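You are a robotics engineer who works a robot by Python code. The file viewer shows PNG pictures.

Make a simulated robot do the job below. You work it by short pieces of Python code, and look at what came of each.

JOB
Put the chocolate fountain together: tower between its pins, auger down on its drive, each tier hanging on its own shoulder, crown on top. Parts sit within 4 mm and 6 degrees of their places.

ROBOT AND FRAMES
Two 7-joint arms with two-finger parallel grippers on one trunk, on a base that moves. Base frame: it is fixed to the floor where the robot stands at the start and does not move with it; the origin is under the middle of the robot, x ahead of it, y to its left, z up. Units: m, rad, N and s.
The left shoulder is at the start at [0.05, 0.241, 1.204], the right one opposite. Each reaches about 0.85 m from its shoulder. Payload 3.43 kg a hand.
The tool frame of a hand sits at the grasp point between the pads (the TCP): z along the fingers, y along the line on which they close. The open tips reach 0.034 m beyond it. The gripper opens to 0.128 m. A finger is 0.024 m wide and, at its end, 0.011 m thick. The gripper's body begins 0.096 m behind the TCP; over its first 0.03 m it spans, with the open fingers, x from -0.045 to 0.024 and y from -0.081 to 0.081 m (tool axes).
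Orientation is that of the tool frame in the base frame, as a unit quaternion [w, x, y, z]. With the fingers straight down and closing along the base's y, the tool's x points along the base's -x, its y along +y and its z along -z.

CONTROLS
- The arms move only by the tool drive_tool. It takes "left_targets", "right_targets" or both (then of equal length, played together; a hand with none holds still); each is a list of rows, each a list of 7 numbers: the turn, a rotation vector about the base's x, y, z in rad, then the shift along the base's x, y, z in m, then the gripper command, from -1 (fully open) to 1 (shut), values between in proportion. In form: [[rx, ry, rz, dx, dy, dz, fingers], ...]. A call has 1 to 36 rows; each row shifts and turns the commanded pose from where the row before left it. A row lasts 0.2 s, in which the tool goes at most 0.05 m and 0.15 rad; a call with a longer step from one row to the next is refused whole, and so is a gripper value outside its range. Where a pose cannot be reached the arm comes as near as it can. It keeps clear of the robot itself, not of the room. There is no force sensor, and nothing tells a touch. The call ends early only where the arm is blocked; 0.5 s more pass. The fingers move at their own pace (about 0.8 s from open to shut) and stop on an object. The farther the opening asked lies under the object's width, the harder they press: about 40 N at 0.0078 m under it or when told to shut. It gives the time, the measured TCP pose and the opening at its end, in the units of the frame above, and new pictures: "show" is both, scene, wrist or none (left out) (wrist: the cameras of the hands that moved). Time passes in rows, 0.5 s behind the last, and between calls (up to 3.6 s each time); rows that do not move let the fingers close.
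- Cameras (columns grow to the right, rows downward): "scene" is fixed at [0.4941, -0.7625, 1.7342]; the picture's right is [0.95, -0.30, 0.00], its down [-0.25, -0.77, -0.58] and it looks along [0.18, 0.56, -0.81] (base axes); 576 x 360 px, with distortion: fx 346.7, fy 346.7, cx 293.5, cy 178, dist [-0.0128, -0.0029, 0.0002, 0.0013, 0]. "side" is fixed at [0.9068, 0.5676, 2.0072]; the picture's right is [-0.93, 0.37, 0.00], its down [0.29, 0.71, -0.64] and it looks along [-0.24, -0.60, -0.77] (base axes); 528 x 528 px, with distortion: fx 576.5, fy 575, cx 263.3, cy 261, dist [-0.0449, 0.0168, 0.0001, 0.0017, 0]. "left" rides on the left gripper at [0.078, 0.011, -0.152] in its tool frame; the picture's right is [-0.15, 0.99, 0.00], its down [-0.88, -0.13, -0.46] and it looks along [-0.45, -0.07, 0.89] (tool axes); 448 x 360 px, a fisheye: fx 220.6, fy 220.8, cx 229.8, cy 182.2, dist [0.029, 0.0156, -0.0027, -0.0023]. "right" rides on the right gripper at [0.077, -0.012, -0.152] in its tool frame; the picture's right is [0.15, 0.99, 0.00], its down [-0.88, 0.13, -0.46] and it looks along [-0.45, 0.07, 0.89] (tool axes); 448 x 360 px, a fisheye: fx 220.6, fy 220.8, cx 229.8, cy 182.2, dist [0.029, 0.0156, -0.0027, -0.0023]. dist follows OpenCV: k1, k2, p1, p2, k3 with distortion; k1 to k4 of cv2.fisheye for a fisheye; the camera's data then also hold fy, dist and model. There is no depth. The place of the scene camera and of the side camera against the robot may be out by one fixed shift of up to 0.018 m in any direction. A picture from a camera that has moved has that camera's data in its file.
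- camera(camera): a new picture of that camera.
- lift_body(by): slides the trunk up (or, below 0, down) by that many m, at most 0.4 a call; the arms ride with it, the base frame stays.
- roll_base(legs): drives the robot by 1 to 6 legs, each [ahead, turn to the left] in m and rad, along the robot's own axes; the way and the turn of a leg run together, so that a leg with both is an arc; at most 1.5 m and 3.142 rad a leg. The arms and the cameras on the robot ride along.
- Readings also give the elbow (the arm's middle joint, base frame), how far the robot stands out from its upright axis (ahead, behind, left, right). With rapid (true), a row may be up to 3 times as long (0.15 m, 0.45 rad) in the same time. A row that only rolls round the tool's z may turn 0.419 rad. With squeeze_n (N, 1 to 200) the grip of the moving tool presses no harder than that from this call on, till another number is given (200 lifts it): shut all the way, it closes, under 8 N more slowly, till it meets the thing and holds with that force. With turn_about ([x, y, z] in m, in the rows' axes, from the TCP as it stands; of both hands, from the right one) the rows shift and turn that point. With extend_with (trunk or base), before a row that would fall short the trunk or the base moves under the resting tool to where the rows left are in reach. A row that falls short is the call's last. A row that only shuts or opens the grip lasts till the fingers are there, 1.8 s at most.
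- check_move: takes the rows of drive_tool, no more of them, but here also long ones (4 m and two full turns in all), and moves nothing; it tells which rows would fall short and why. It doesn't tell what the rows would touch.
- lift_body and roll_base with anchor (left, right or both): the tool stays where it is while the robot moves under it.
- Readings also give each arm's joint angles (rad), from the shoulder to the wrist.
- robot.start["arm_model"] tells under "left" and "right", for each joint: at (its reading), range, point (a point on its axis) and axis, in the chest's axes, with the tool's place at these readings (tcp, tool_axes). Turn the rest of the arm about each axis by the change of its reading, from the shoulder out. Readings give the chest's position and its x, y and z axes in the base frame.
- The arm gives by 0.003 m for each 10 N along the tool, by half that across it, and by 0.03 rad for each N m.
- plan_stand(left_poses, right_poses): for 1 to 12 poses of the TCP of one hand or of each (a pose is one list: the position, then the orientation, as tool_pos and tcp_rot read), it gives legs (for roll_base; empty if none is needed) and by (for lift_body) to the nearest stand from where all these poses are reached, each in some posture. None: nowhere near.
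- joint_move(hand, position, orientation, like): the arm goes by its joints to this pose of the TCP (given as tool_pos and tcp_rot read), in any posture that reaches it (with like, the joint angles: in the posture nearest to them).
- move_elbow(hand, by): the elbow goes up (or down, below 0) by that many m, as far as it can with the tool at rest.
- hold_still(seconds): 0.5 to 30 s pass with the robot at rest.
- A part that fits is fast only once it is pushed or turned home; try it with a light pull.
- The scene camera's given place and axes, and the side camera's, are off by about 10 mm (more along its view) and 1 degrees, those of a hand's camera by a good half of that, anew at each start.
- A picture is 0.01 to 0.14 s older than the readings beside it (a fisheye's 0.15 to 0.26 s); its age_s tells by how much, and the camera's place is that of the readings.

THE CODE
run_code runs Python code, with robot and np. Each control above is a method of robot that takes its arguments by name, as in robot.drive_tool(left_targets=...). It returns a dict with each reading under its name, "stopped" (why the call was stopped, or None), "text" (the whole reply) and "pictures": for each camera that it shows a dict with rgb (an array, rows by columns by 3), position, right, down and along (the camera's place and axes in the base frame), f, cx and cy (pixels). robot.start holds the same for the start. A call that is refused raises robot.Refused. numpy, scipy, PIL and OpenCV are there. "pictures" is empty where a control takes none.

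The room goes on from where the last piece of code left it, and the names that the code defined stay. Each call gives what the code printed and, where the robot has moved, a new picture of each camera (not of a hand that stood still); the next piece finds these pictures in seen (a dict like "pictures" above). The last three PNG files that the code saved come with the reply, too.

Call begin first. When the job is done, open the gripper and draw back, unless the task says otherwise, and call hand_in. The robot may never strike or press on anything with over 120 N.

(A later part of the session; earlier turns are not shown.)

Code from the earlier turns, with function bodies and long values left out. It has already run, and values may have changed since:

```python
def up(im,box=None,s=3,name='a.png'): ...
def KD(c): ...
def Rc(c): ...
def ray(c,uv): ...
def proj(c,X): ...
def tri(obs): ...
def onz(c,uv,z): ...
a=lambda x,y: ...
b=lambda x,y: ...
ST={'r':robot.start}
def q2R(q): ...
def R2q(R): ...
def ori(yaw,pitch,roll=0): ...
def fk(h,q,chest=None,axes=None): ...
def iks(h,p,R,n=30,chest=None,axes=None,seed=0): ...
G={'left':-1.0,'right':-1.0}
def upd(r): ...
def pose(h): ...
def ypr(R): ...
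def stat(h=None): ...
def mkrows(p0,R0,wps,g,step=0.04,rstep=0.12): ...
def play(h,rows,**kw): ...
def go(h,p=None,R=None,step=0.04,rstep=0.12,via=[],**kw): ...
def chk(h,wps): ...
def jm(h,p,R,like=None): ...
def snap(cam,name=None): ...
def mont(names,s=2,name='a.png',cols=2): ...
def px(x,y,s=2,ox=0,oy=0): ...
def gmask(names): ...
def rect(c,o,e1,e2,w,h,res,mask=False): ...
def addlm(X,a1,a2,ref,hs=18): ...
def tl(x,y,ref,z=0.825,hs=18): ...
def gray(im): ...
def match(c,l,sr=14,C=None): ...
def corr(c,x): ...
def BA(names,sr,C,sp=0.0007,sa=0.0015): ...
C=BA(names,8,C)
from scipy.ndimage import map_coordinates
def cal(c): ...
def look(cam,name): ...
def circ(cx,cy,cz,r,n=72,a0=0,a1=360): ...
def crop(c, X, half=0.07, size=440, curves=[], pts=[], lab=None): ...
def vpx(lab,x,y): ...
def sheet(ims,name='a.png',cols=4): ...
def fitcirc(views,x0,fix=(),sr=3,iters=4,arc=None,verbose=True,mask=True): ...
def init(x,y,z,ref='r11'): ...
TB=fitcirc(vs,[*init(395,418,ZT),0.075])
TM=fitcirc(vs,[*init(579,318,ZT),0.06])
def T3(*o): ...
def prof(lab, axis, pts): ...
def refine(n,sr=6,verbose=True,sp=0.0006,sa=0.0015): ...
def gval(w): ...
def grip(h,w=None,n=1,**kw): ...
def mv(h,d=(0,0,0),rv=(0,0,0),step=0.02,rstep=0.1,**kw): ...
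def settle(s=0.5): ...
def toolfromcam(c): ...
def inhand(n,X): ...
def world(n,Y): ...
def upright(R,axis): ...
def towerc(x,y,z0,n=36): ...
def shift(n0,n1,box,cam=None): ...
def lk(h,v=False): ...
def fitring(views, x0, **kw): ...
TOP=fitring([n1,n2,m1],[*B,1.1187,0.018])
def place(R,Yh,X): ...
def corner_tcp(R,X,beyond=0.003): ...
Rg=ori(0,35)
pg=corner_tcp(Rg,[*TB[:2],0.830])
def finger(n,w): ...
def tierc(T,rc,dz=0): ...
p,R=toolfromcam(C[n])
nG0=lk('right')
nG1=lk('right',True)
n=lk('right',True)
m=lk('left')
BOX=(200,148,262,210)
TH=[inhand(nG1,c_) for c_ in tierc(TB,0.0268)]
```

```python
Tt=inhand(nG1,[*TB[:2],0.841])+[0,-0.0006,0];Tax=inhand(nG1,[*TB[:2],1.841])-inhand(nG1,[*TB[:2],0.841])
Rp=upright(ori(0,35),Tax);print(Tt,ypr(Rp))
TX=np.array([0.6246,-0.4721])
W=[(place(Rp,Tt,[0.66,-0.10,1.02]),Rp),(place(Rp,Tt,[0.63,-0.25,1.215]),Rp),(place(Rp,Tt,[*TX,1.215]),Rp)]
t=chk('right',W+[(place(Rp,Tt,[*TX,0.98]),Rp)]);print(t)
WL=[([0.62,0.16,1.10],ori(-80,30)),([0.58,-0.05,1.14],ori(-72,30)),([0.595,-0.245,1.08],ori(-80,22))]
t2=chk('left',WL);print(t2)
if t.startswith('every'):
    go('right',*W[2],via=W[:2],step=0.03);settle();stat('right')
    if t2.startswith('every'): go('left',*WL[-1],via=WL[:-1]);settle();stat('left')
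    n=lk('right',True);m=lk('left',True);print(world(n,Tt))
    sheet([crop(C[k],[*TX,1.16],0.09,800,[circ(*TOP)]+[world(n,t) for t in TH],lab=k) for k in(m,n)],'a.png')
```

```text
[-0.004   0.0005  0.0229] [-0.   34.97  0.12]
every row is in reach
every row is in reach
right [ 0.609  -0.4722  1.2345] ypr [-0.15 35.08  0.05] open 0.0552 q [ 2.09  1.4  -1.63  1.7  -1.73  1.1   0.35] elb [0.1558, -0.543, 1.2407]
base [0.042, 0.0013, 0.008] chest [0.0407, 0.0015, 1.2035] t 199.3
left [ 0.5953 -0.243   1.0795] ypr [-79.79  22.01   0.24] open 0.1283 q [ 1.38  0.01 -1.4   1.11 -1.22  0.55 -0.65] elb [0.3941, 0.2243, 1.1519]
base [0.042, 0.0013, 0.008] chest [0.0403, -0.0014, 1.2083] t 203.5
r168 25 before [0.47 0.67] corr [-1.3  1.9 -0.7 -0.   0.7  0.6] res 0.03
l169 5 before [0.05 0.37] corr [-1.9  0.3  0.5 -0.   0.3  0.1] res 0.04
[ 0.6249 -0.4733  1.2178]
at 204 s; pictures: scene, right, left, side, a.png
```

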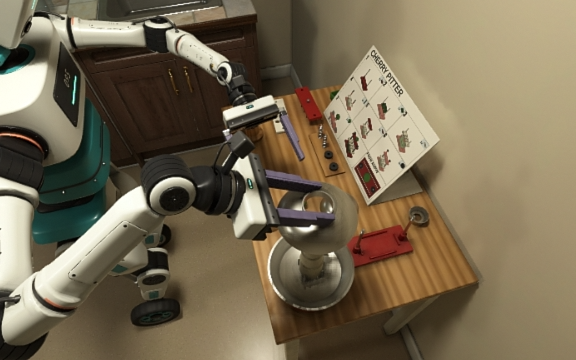

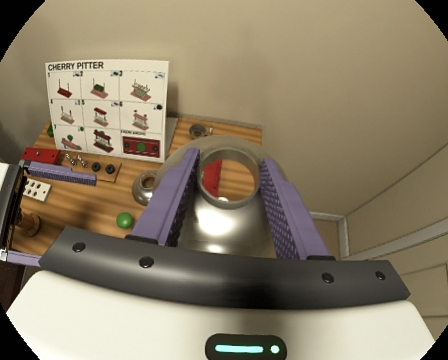

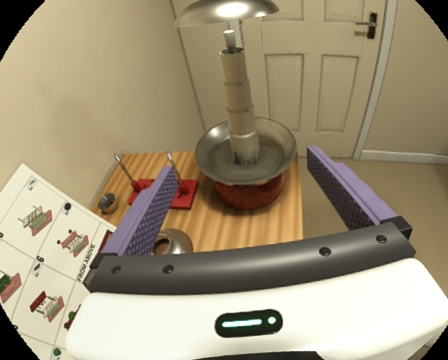

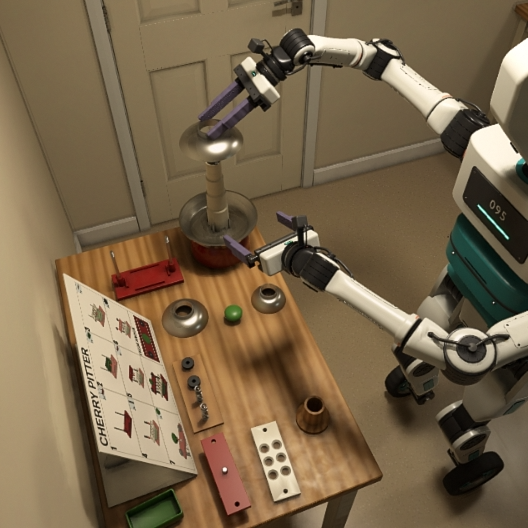

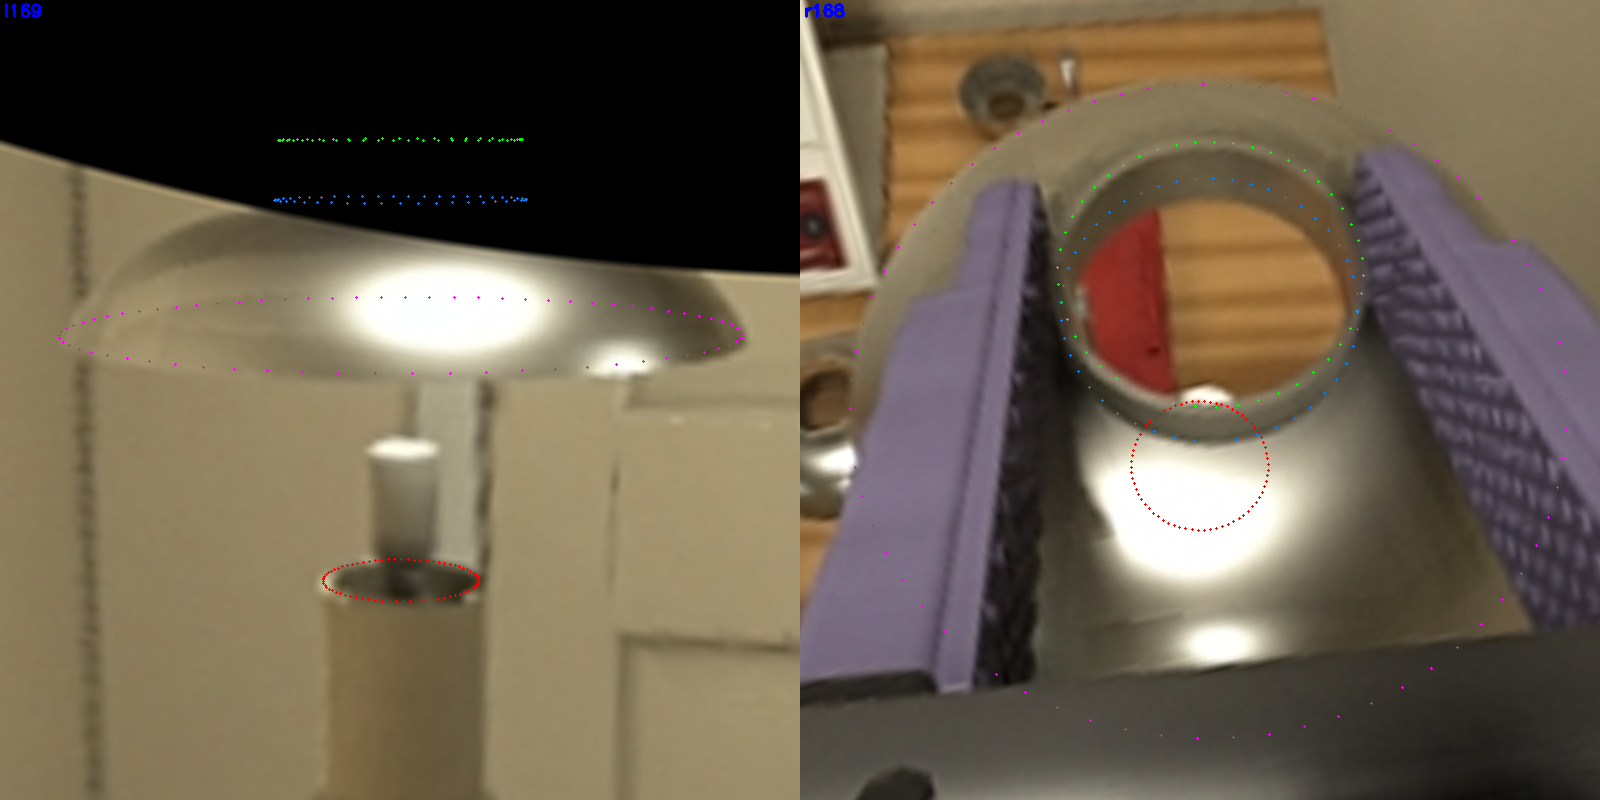

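```python
e=world(n,Tt);mv('right',np.r_[TX-e[:2],0]);mv('right',(0,0,1.1185-e[2]),step=0.01);settle();stat('right')
n=lk('right',True);m=lk('left',True);e=world(n,Tt);print(e)
def fit2(n,x0):
    x=np.array(x0,float);c=C[n];g=c['rgb'].astype(float).mean(2)
    from scipy.optimize import minimize
    def f(y):
        def s(dr): uv=proj(c,circ(x[0]+y[0]*.001,x[1]+y[1]*.001,x[2],x[3]+y[2]*.001+dr,120));return map_coordinates(g,[uv[:,1],uv[:,0]],order=1,mode='nearest')
        return -np.minimum(s(0)-s(0.0018),s(0)-s(-0.0018)).clip(-5,30).mean()
    s=minimize(f,np.zeros(3),method='Nelder-Mead',options=dict(initial_simplex=np.r_[np.zeros((1,3)),np.eye(3)*.7],xatol=.02,fatol=.01))
    return x+np.array([s.x[0],s.x[1],0,s.x[2]])*.001
rt=fit2(n,[*TX,1.1185,0.018]);rc=fit2(n,[*e,0.0268]);print(rt,rc)
sheet([crop(C[n],[*TX,1.1185],0.04,800,[circ(*rt),circ(*rc)],lab=n),crop(C[m],[*TX,1.09],0.09,800,[circ(*TOP)]+[world(n,t) for t in TH],lab=m)],'a.png')
```

```text
right [ 0.6061 -0.4718  1.1342] ypr [-0.31 35.08  0.1 ] open 0.0552 q [ 1.89  1.51 -1.71  1.84 -1.88  0.84  0.45] elb [0.1292, -0.5484, 1.2196]
base [0.042, 0.0013, 0.008] chest [0.0403, -0.0013, 1.2083] t 207.1
r170 31 before [0.04 0.14] corr [ 0.2  0.4 -0.2 -0.2  0.3  0.3] res 0.04
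l171 5 before [0.07 0.25] corr [-1.3  0.5  0.5  0.   0.2  0. ] res 0.05
[ 0.6235 -0.4729  1.1169]
[ 0.6249 -0.4722  1.1185  0.018 ] [ 0.6235 -0.4732  1.1169  0.0269]
at 207 s; pictures: scene, right, side, a.png
```

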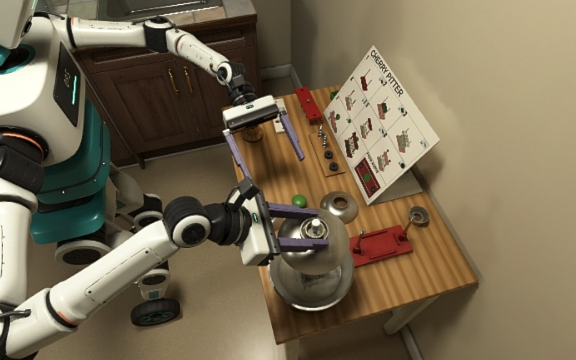

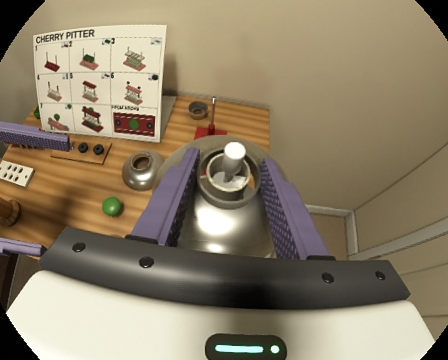

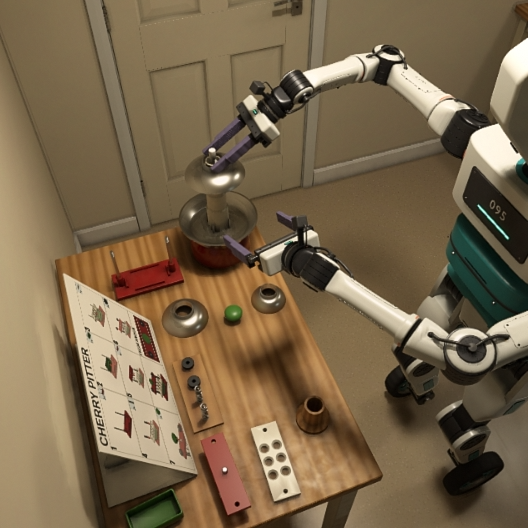

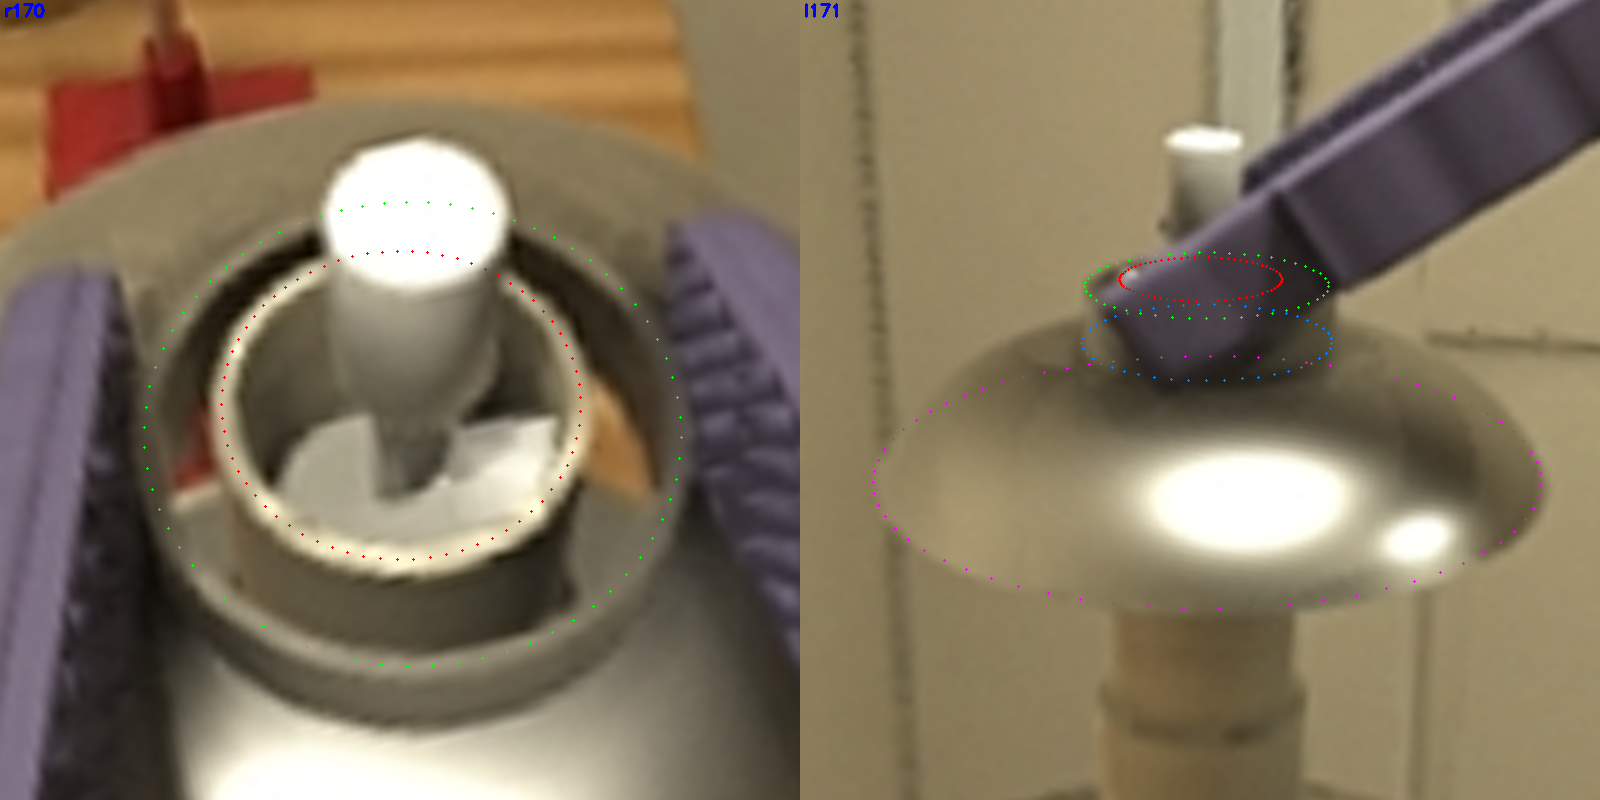

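```python
Tt=inhand(n,rc[:3]);print(Tt)
def meas(v=True):
    n=lk('right');e=world(n,Tt);rt=fit2(n,[*TX,1.1185,0.018]);p,R=toolfromcam(C[n]);ax=R@Tax
    if v: print(n,'collar',e,'tower',rt,'diff mm',np.round((e[:2]-rt[:2])*1000,1),'tilt',np.round(np.degrees(ax[:2]),2),'open',ST['r']['right_opening'])
    return n,e,rt
mv('right',(0.0014,0.001,0));mv('right',(0,0,1.041-e[2]),step=0.008);settle();n,e,rt=meas();m=lk('left')
sheet([crop(C[n],e,0.05,800,[circ(*rt),circ(*e,0.0269)],lab=n),crop(C[m],[*TX,1.03],0.09,800,[circ(*TOP)]+[world(n,t) for t in TH]+towerc(*TX,0.8927),lab=m)],'a.png')
```

```text
[-0.004   0.0008  0.0229]
r172 collar [ 0.6261 -0.4706  1.0416] tower [ 0.6247 -0.4725  1.1185  0.018 ] diff mm [1.4 1.9] tilt [ 0.09 -0.04] open 0.0552
at 211 s; pictures: scene, right, side, a.png
```

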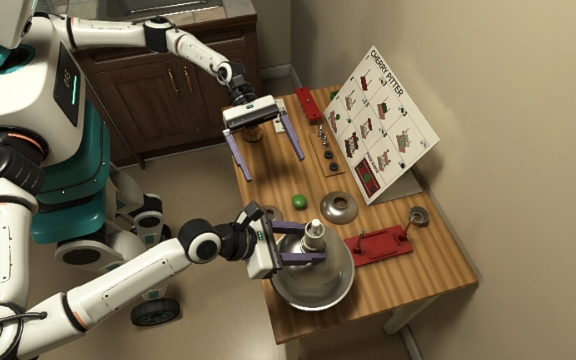

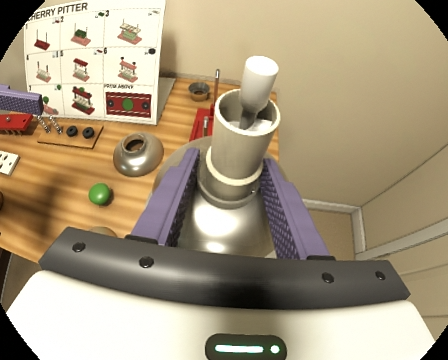

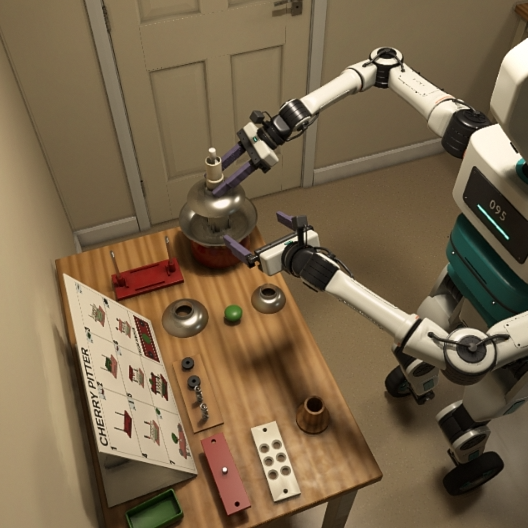

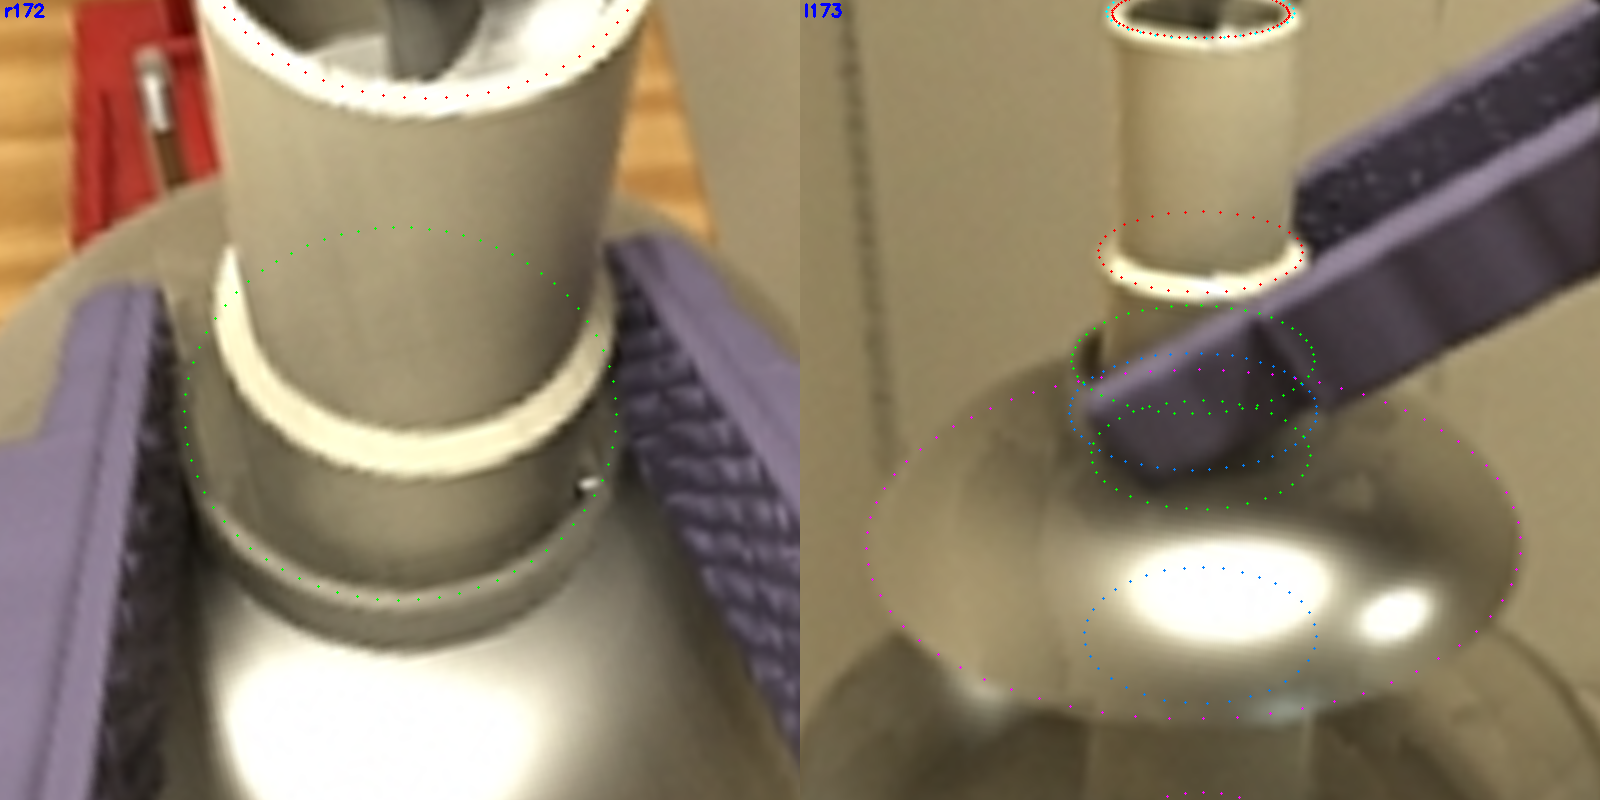

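```python
def centre(tol=0.0005,it=5,gain=0.8):
    for i in range(it):
        n,e,rt=meas();d=rt[:2]-e[:2]
        if np.linalg.norm(d)<tol: break
        mv('right',np.r_[gain*d,0]);settle()
    return n,e,rt
n,e,rt=centre();nref=n;zs=e[2]
RB=(205,192,258,212)
for dz in [0.004,0.003,0.003,0.004]:
    mv('right',(0,0,-dz),step=0.002);settle();zs-=dz;n,e,rt=meas();s=shift(nref,n,RB);print('   cmd z',round(zs,4),s)
    if e[2]-zs>0.0018 or np.abs(s[:2]).max()>0.8: break
m=lk('left')
sheet([crop(C[n],e,0.05,800,[circ(*rt),circ(*e,0.0269)],lab=n),crop(C[m],[*TX,1.03],0.09,800,[circ(*TOP)]+[world(n,t) for t in TH],lab=m)],'a.png')
```

```text
r174 collar [ 0.6261 -0.4706  1.0416] tower [ 0.6247 -0.4726  1.1185  0.0181] diff mm [1.4 2. ] tilt [ 0.09 -0.04] open 0.0552
r175 collar [ 0.625  -0.4725  1.0422] tower [ 0.6252 -0.472   1.1185  0.0181] diff mm [-0.2 -0.4] tilt [ 0.13 -0.03] open 0.0552
r176 collar [ 0.6247 -0.4728  1.0373] tower [ 0.6255 -0.4723  1.1185  0.0182] diff mm [-0.8 -0.4] tilt [ 0.15 -0.06] open 0.0552
   cmd z 1.0382 [-0.05  0.    1.  ]
r177 collar [ 0.6248 -0.4727  1.0356] tower [ 0.6252 -0.4723  1.1185  0.0182] diff mm [-0.4 -0.4] tilt [ 0.14 -0.05] open 0.0552
   cmd z 1.0352 [-0.02 -0.    1.  ]
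r178 collar [ 0.6252 -0.4728  1.0314] tower [ 0.6249 -0.4721  1.1185  0.0181] diff mm [ 0.3 -0.7] tilt [ 0.1  -0.03] open 0.0552
   cmd z 1.0322 [-0.06  0.01  1.  ]
r179 collar [ 0.625  -0.4732  1.0278] tower [ 0.6251 -0.4721  1.1185  0.0181] diff mm [-0.2 -1.1] tilt [ 0.12 -0.08] open 0.0552
   cmd z 1.0282 [-0.34 -0.09  0.96]
at 216 s; pictures: scene, right, side, a.png
```

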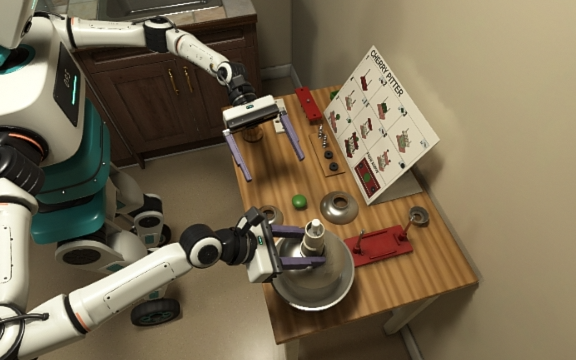

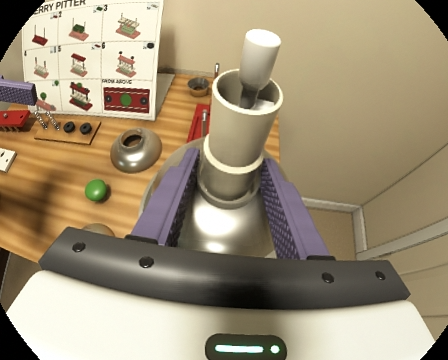

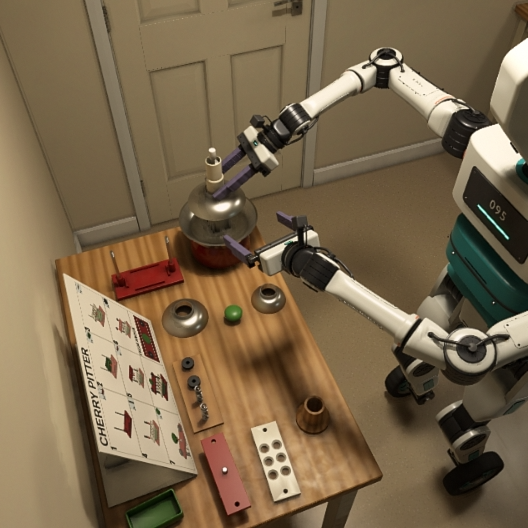

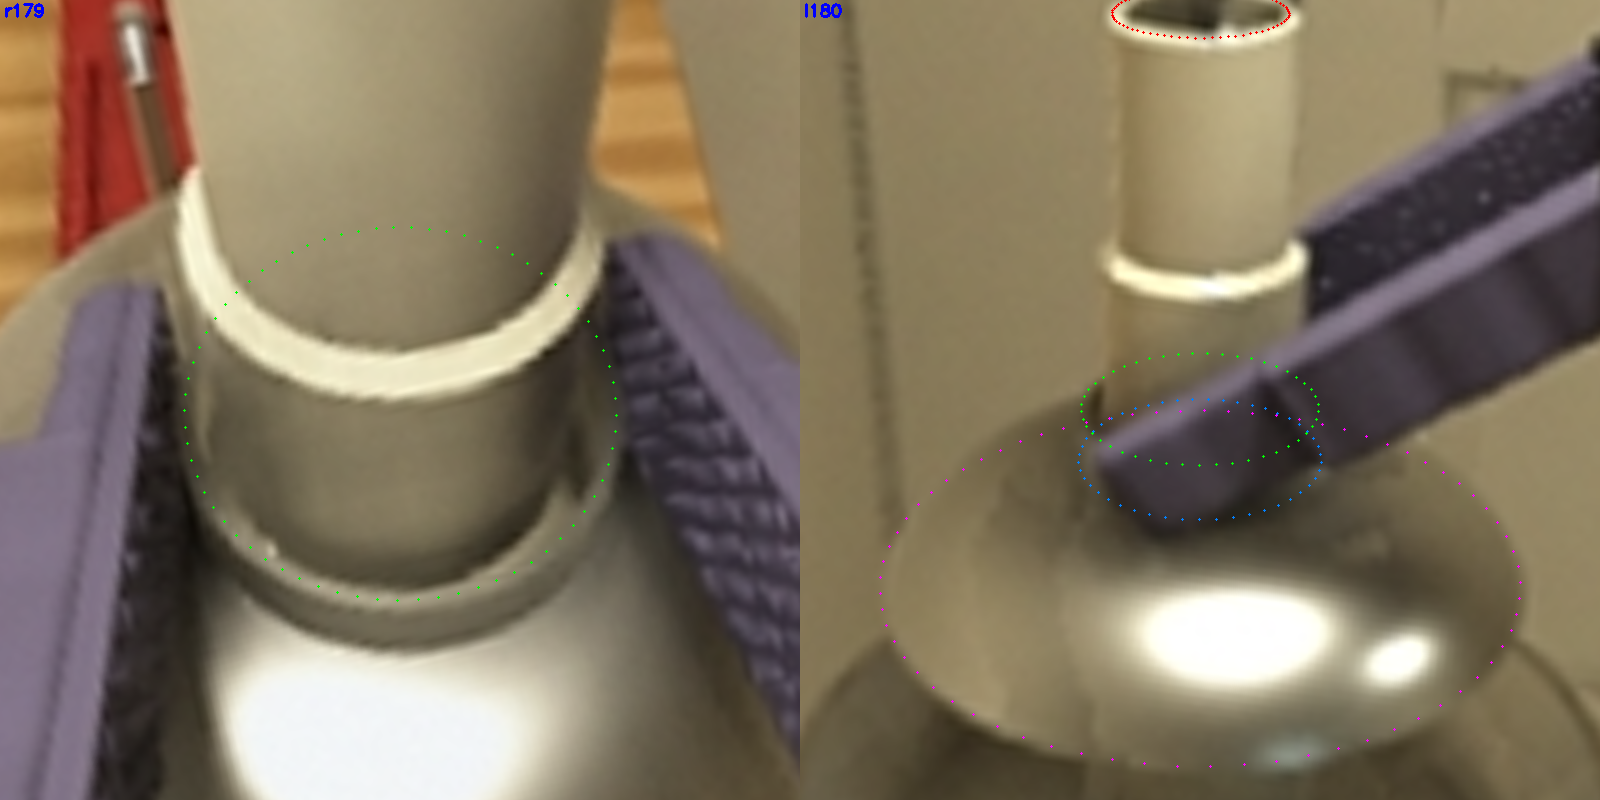

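```python
def descend(steps,lagmax=0.0016):
    global n,e,rt,zs
    for dz in steps:
        d=np.clip(0.6*(rt[:2]-e[:2]),-0.001,0.001)
        mv('right',np.r_[d,-dz],step=0.003);settle();zs-=dz;nprev=n;n,e,rt=meas();s=shift(nprev,n,RB);print('   cmd z',round(zs,4),s)
        if e[2]-zs>lagmax or np.abs(s[:2]).max()>1.0: print('lag/shift');break
descend([0.006,0.008,0.008,0.008,0.007,0.003,0.002,0.002,0.002,0.002])
m=lk('left')
sheet([crop(C[n],e,0.05,800,[circ(*rt),circ(*e,0.0269)],lab=n),crop(C[m],[*TX,1.0],0.10,800,[world(n,t) for t in TH]+towerc(*TX,0.8927)[:3],lab=m)],'a.png')
```

```text
r181 collar [ 0.6257 -0.4734  1.0213] tower [ 0.625  -0.4728  1.1185  0.018 ] diff mm [ 0.6 -0.6] tilt [ 0.15 -0.09] open 0.0552
   cmd z 1.0222 [-0.2  -0.34  0.88]
r182 collar [ 0.6248 -0.4723  1.0135] tower [ 0.6259 -0.4722  1.1185  0.0183] diff mm [-1.1 -0.1] tilt [ 0.15 -0.03] open 0.0552
   cmd z 1.0142 [4.3  3.06 0.67]
lag/shift
at 219 s; pictures: scene, right, side, a.png
```

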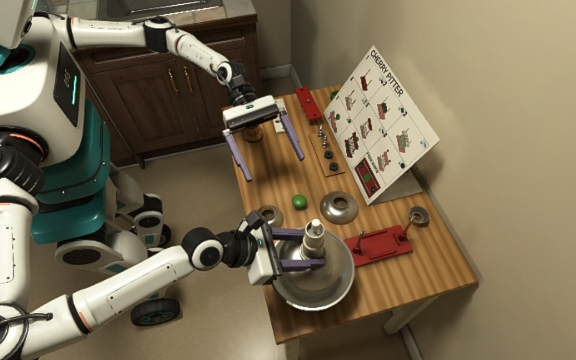

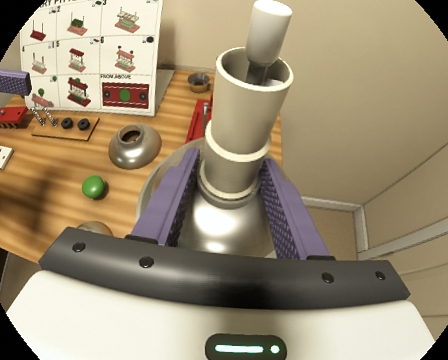

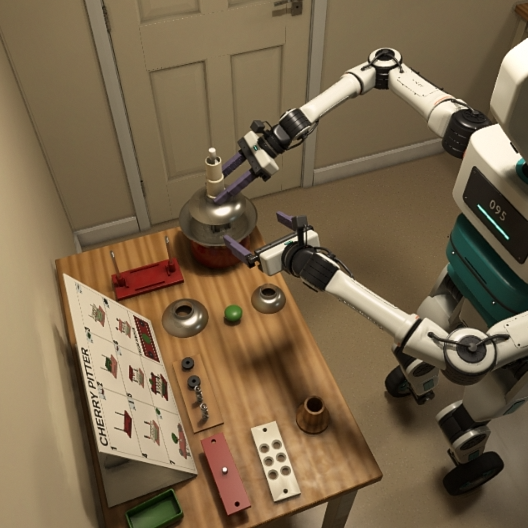

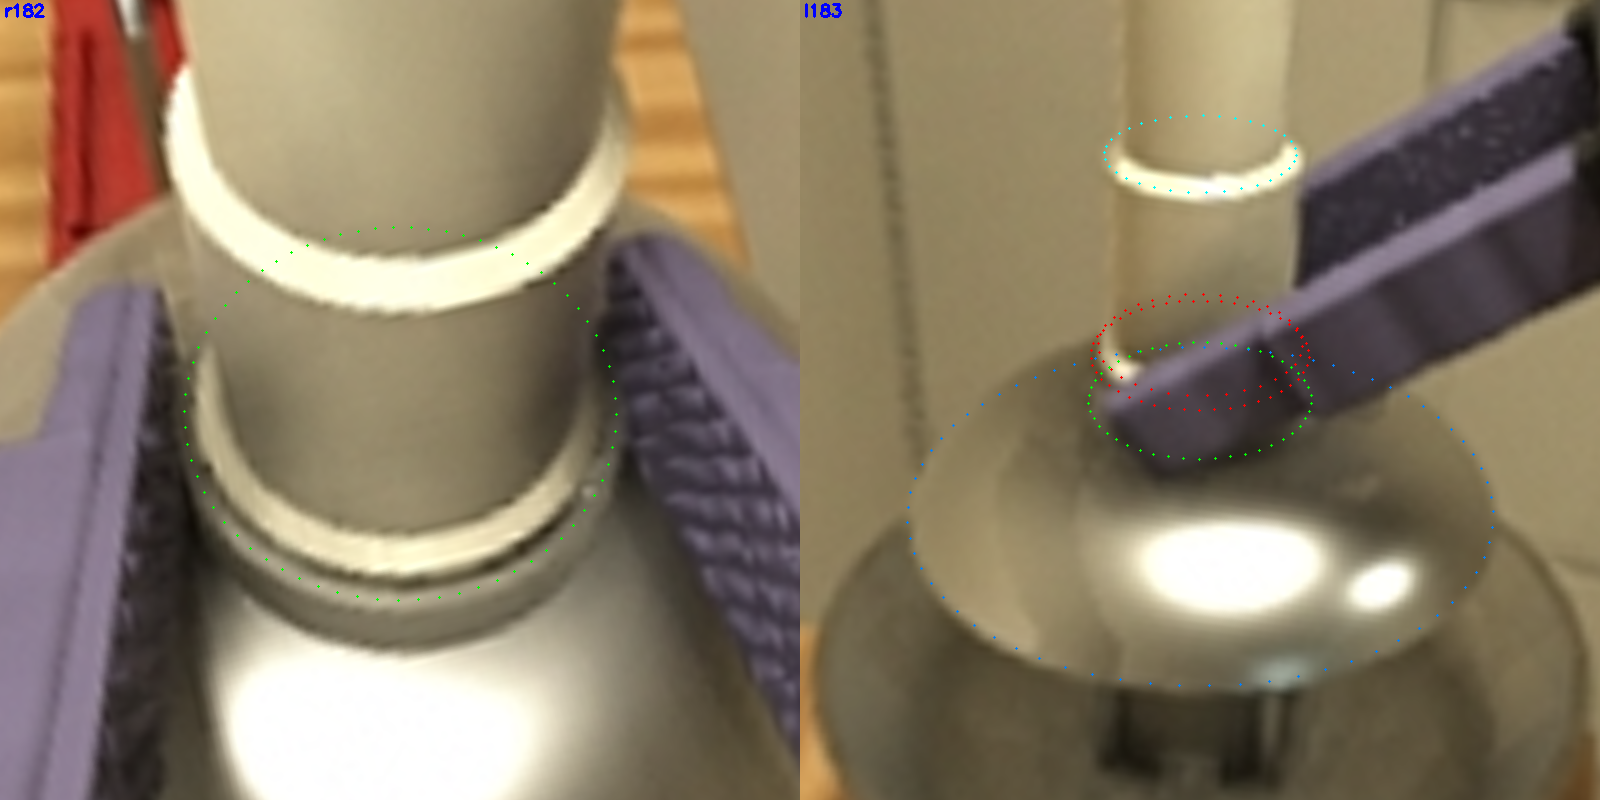

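```python
RB=(212,203,250,216)
TX=np.array([0.6249,-0.4723])
def meas(v=True,fit=False):
    n=lk('right');e=world(n,Tt);rt=fit2(n,[*TX,1.1185,0.018]) if fit else np.r_[TX,1.1185,0.018];p,R=toolfromcam(C[n]);ax=R@Tax
    if v: print(n,'collar',e,'diff mm',np.round((e[:2]-rt[:2])*1000,1),'tilt',np.round(np.degrees(ax[:2]),2),'open',ST['r']['right_opening'])
    return n,e,rt
n,e,rt=meas()
descend([0.008,0.008,0.007,0.003,0.002,0.002,0.002,0.002])
m=lk('left')
sheet([crop(C[n],e,0.05,800,[circ(*e,0.0269)],lab=n),crop(C[m],[*TX,1.0],0.10,800,[world(n,t) for t in TH]+towerc(*TX,0.8927)[:3],lab=m)],'a.png')
```

```text
r184 collar [ 0.6248 -0.4723  1.0135] diff mm [-0.1 -0. ] tilt [ 0.15 -0.03] open 0.0552
r185 collar [ 0.6243 -0.4718  1.0056] diff mm [-0.6  0.5] tilt [ 0.18 -0.02] open 0.0552
   cmd z 1.0062 [0.06 0.02 1.  ]
r186 collar [ 0.6249 -0.4722  0.9967] diff mm [0.  0.1] tilt [ 0.11 -0.03] open 0.0552
   cmd z 0.9982 [-0.13  0.06  1.  ]
r187 collar [ 0.6258 -0.4727  0.9901] diff mm [ 0.9 -0.4] tilt [ 0.09 -0.02] open 0.0552
   cmd z 0.9912 [0.02 0.02 1.  ]
r188 collar [ 0.6244 -0.4729  0.9868] diff mm [-0.5 -0.6] tilt [ 0.08 -0.02] open 0.0552
   cmd z 0.9882 [ 0.16 -0.    1.  ]
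r189 collar [ 0.6242 -0.4721  0.9858] diff mm [-0.7  0.2] tilt [ 0.05 -0.01] open 0.0552
   cmd z 0.9862 [0.01 0.03 1.  ]
r190 collar [ 0.625 -0.472  0.985] diff mm [0.1 0.3] tilt [-0.16  0.08] open 0.0552
   cmd z 0.9842 [-0.08  0.06  1.  ]
r191 collar [ 0.625  -0.472   0.9849] diff mm [0.1 0.3] tilt [-0.21  0.09] open 0.0552
   cmd z 0.9822 [0.08 0.01 1.  ]
lag/shift
at 227 s; pictures: scene, right, side, a.png
```

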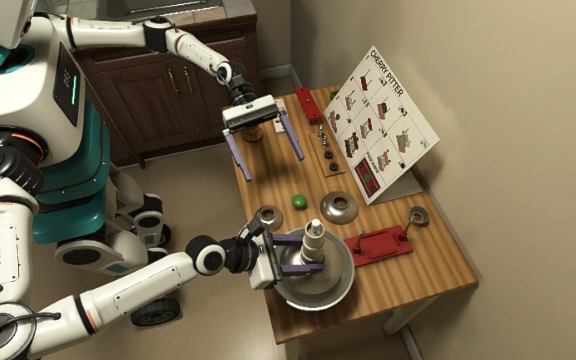

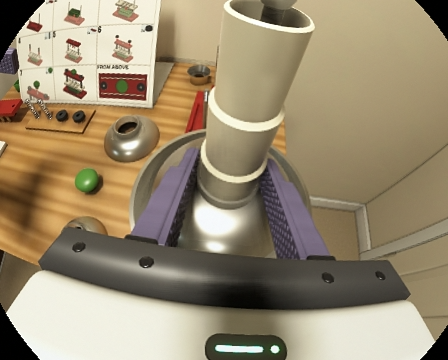

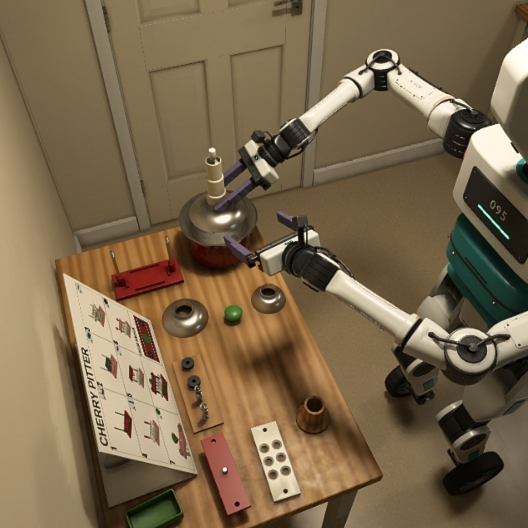

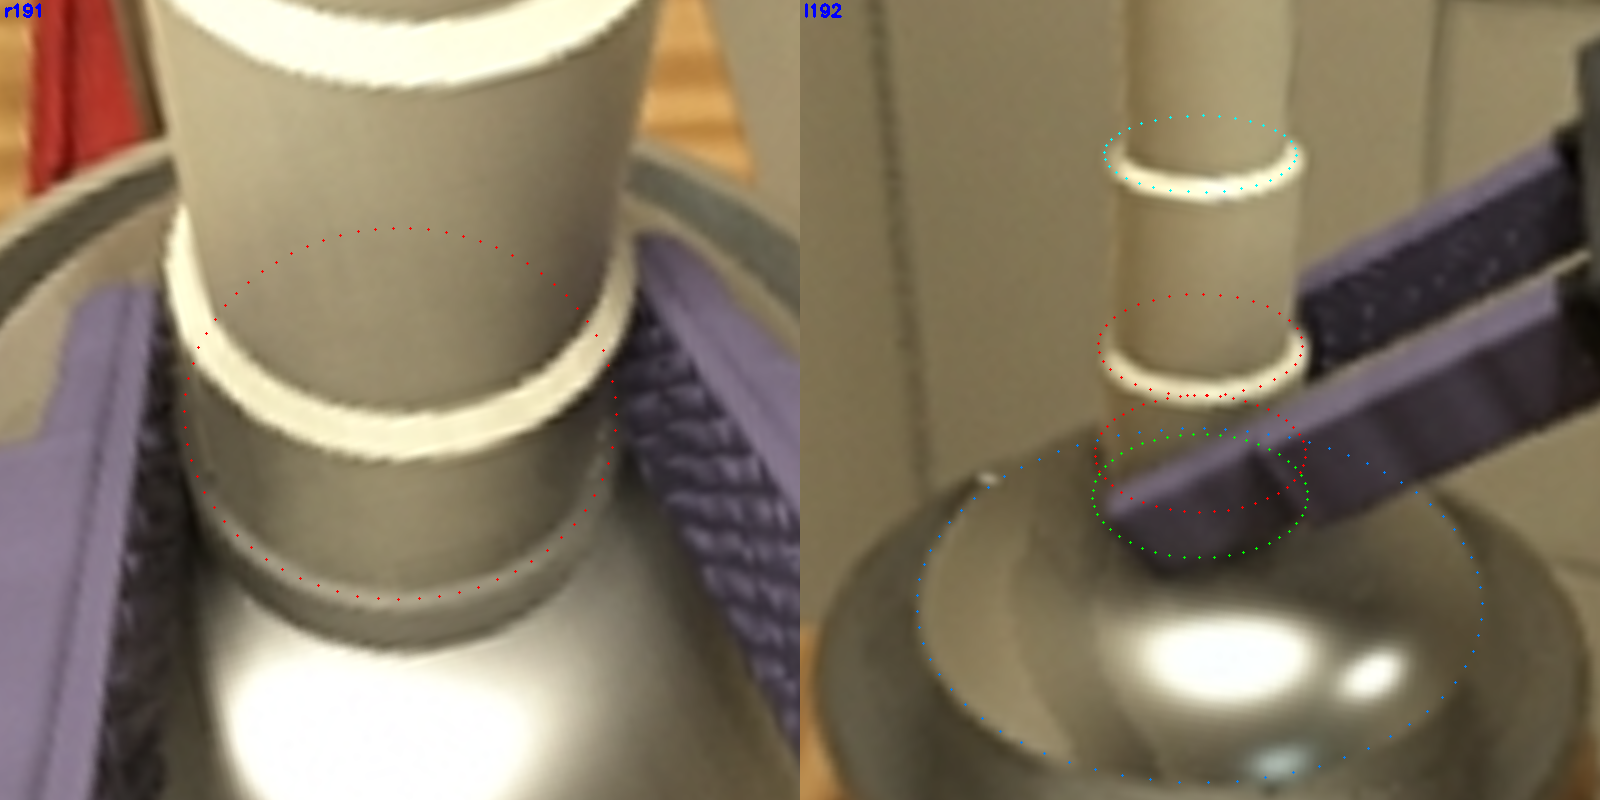

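```python
mv('right',(0,0,0.0015));grip('right',0.068);grip('right',0.085);settle()
mv('right',(-0.08,0,0.05),step=0.015);mv('right',(-0.02,0,0.06));settle();stat('right');n=lk('right',True);m=lk('left')
def tierw(T,rc,ztop): return tierc([*TX,0,T[3]],rc,ztop-0.841)
sheet([crop(C[k],[*TX,1.02],0.15,800,tierw(TB,0.0269,0.985)+[circ(*TOP)],lab=k) for k in(n,m)],'a.png')
WL=[([0.57,-0.05,1.16],ori(-70,30)),([0.62,0.10,1.10],ori(-70,30))]
t=chk('left',WL);print(t)
if t.startswith('every'): go('left',*WL[-1],via=WL[:-1]);settle();stat('left')
for yaw,pit in [(-20,35),(-20,40),(-15,40),(-25,35)]:
    R=ori(yaw,pit);R2=ori(0,pit);pg=corner_tcp(R,[*TM[:2],0.829],0.0045)
    W=[([0.52,-0.25,1.15],R),(pg+[-0.02,0,0.12],R),(pg,R),(pg+[0,0,0.1],R),([0.7,-0.3,1.23],R2),([0.6,-0.473,1.23],R2),([0.6,-0.473,1.04],R2)]
    print(yaw,pit,pg,chk('right',W))
```

```text
right [ 0.5086 -0.4708  1.1089] ypr [-0.15 35.23  0.05] open 0.0853 q [ 1.7   1.84 -1.53  2.16 -1.87  0.83  0.44] elb [0.0297, -0.5458, 1.1964]
base [0.042, 0.0013, 0.008] chest [0.0399, -0.0001, 1.2046] t 233.7
r193 28 before [-0.26  0.54] corr [-0.5  0.4 -2.7 -0.   0.4 -0.2] res 0.04
every row is in reach
left [0.6178 0.0992 1.0999] ypr [-70.05  29.96  -0.33] open 0.1283 q [ 1.45  0.86 -1.34  1.56 -1.01  0.84 -0.76] elb [0.3067, 0.4636, 1.1787]
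base [0.042, 0.0013, 0.008] chest [0.0402, -0.0007, 1.1994] t 236.8
-20 35 [ 0.7736 -0.2732  0.8583] every row is in reach
-20 40 [ 0.7761 -0.2741  0.86  ] every row is in reach
-15 40 [ 0.7757 -0.2752  0.86  ] every row is in reach
-25 35 [ 0.7742 -0.2718  0.8583] every row is in reach
at 237 s; pictures: scene, right, left, side, a.png
```

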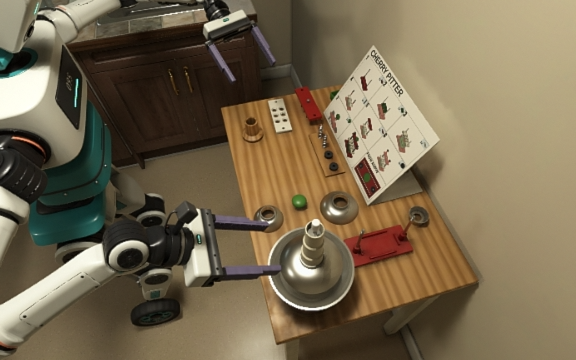

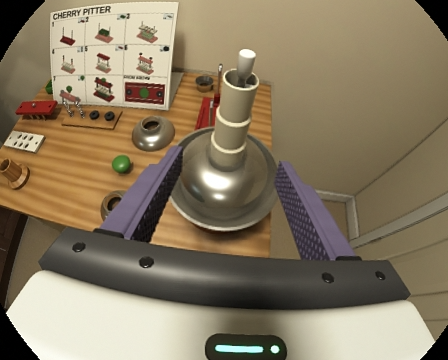

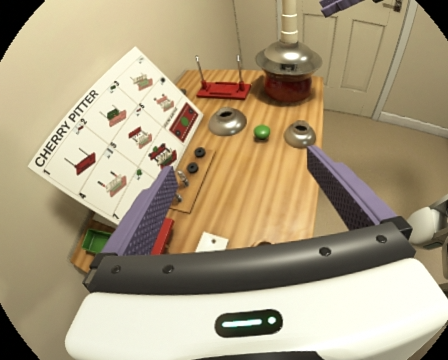

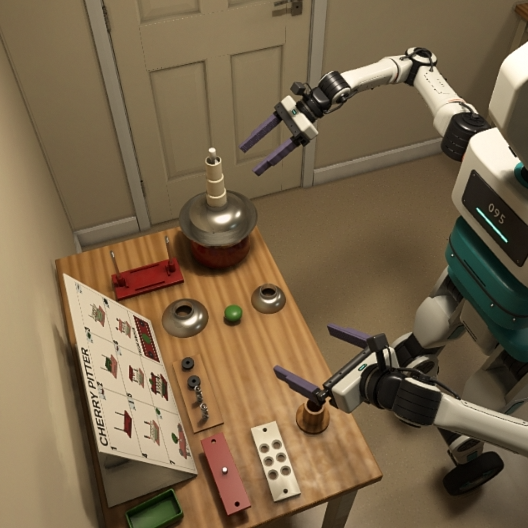

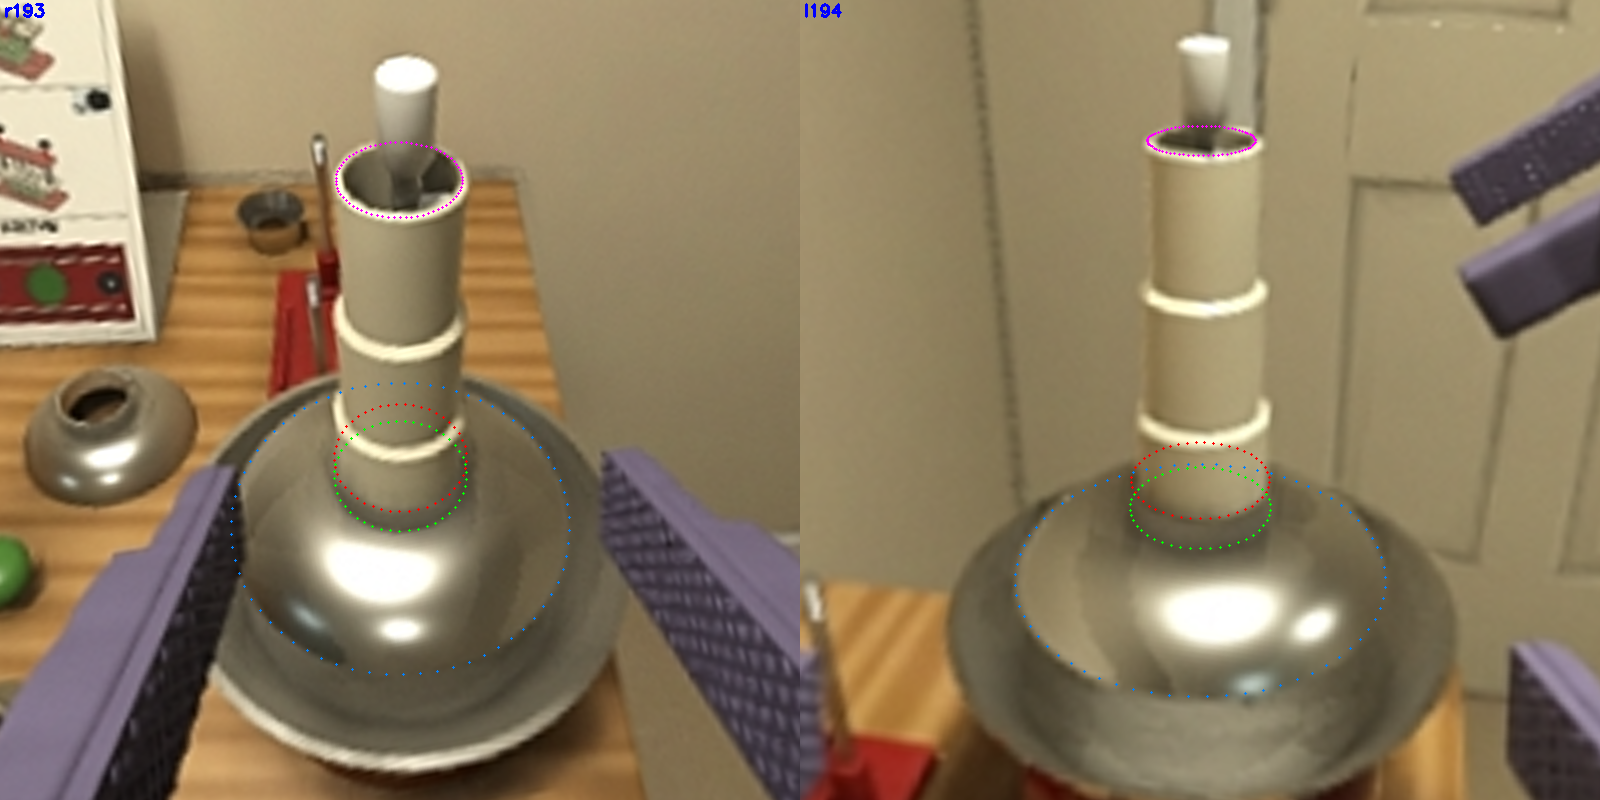

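```python
Rg=ori(-20,35);pg=corner_tcp(Rg,[*TM[:2],0.829],0.0045)-0.0008*Rg[:,1]
G['right']=gval(0.075)
go('right',pg+[-0.02,0.007,0.12],Rg,via=[([0.51,-0.27,1.14],ori(-5,35)),([0.62,-0.24,1.10],Rg)]);stat('right')
go('right',pg+[0,0,0.02],Rg,step=0.015);settle();stat('right');n=lk('right',True);m=lk('left',True)
p,R=toolfromcam(C[n]);print(p-pg,fit2(n,[*TM[:2],0.841,0.0239]))
sheet([crop(C[k],[*TM[:2],0.84],0.08,800,tierc(TM,0.0239)+[finger(n,0.075)],lab=k) for k in(n,m)],'a.png')
```

```text
right [ 0.7544 -0.2646  0.9785] ypr [-19.53  34.83   0.07] open 0.0755 q [ 1.45  0.61 -1.66  1.41 -2.62  1.13  1.48] elb [0.3554, -0.4028, 1.1661]
base [0.0419, 0.0013, 0.008] chest [0.0399, -0.0001, 1.2006] t 240.3
right [ 0.7724 -0.2732  0.8797] ypr [-20.2   34.67   0.08] open 0.0755 q [ 1.28  0.49 -1.71  1.14 -2.76  0.94  1.58] elb [0.3635, -0.371, 1.1195]
base [0.042, 0.0013, 0.008] chest [0.0402, 0.0003, 1.2003] t 242.6
r195 8 before [-0.7   1.35] corr [ 0.3 -0.3  0.5 -1.   1.5  0.6] res 0.09
l196 22 before [-0.22  0.63] corr [-1.1  0.1 -0.9 -0.8  0.6  0.6] res 0.05
[ 0.     -0.0007  0.0198] [ 0.7885 -0.2785  0.841   0.0238]
at 243 s; pictures: scene, right, side, a.png
```

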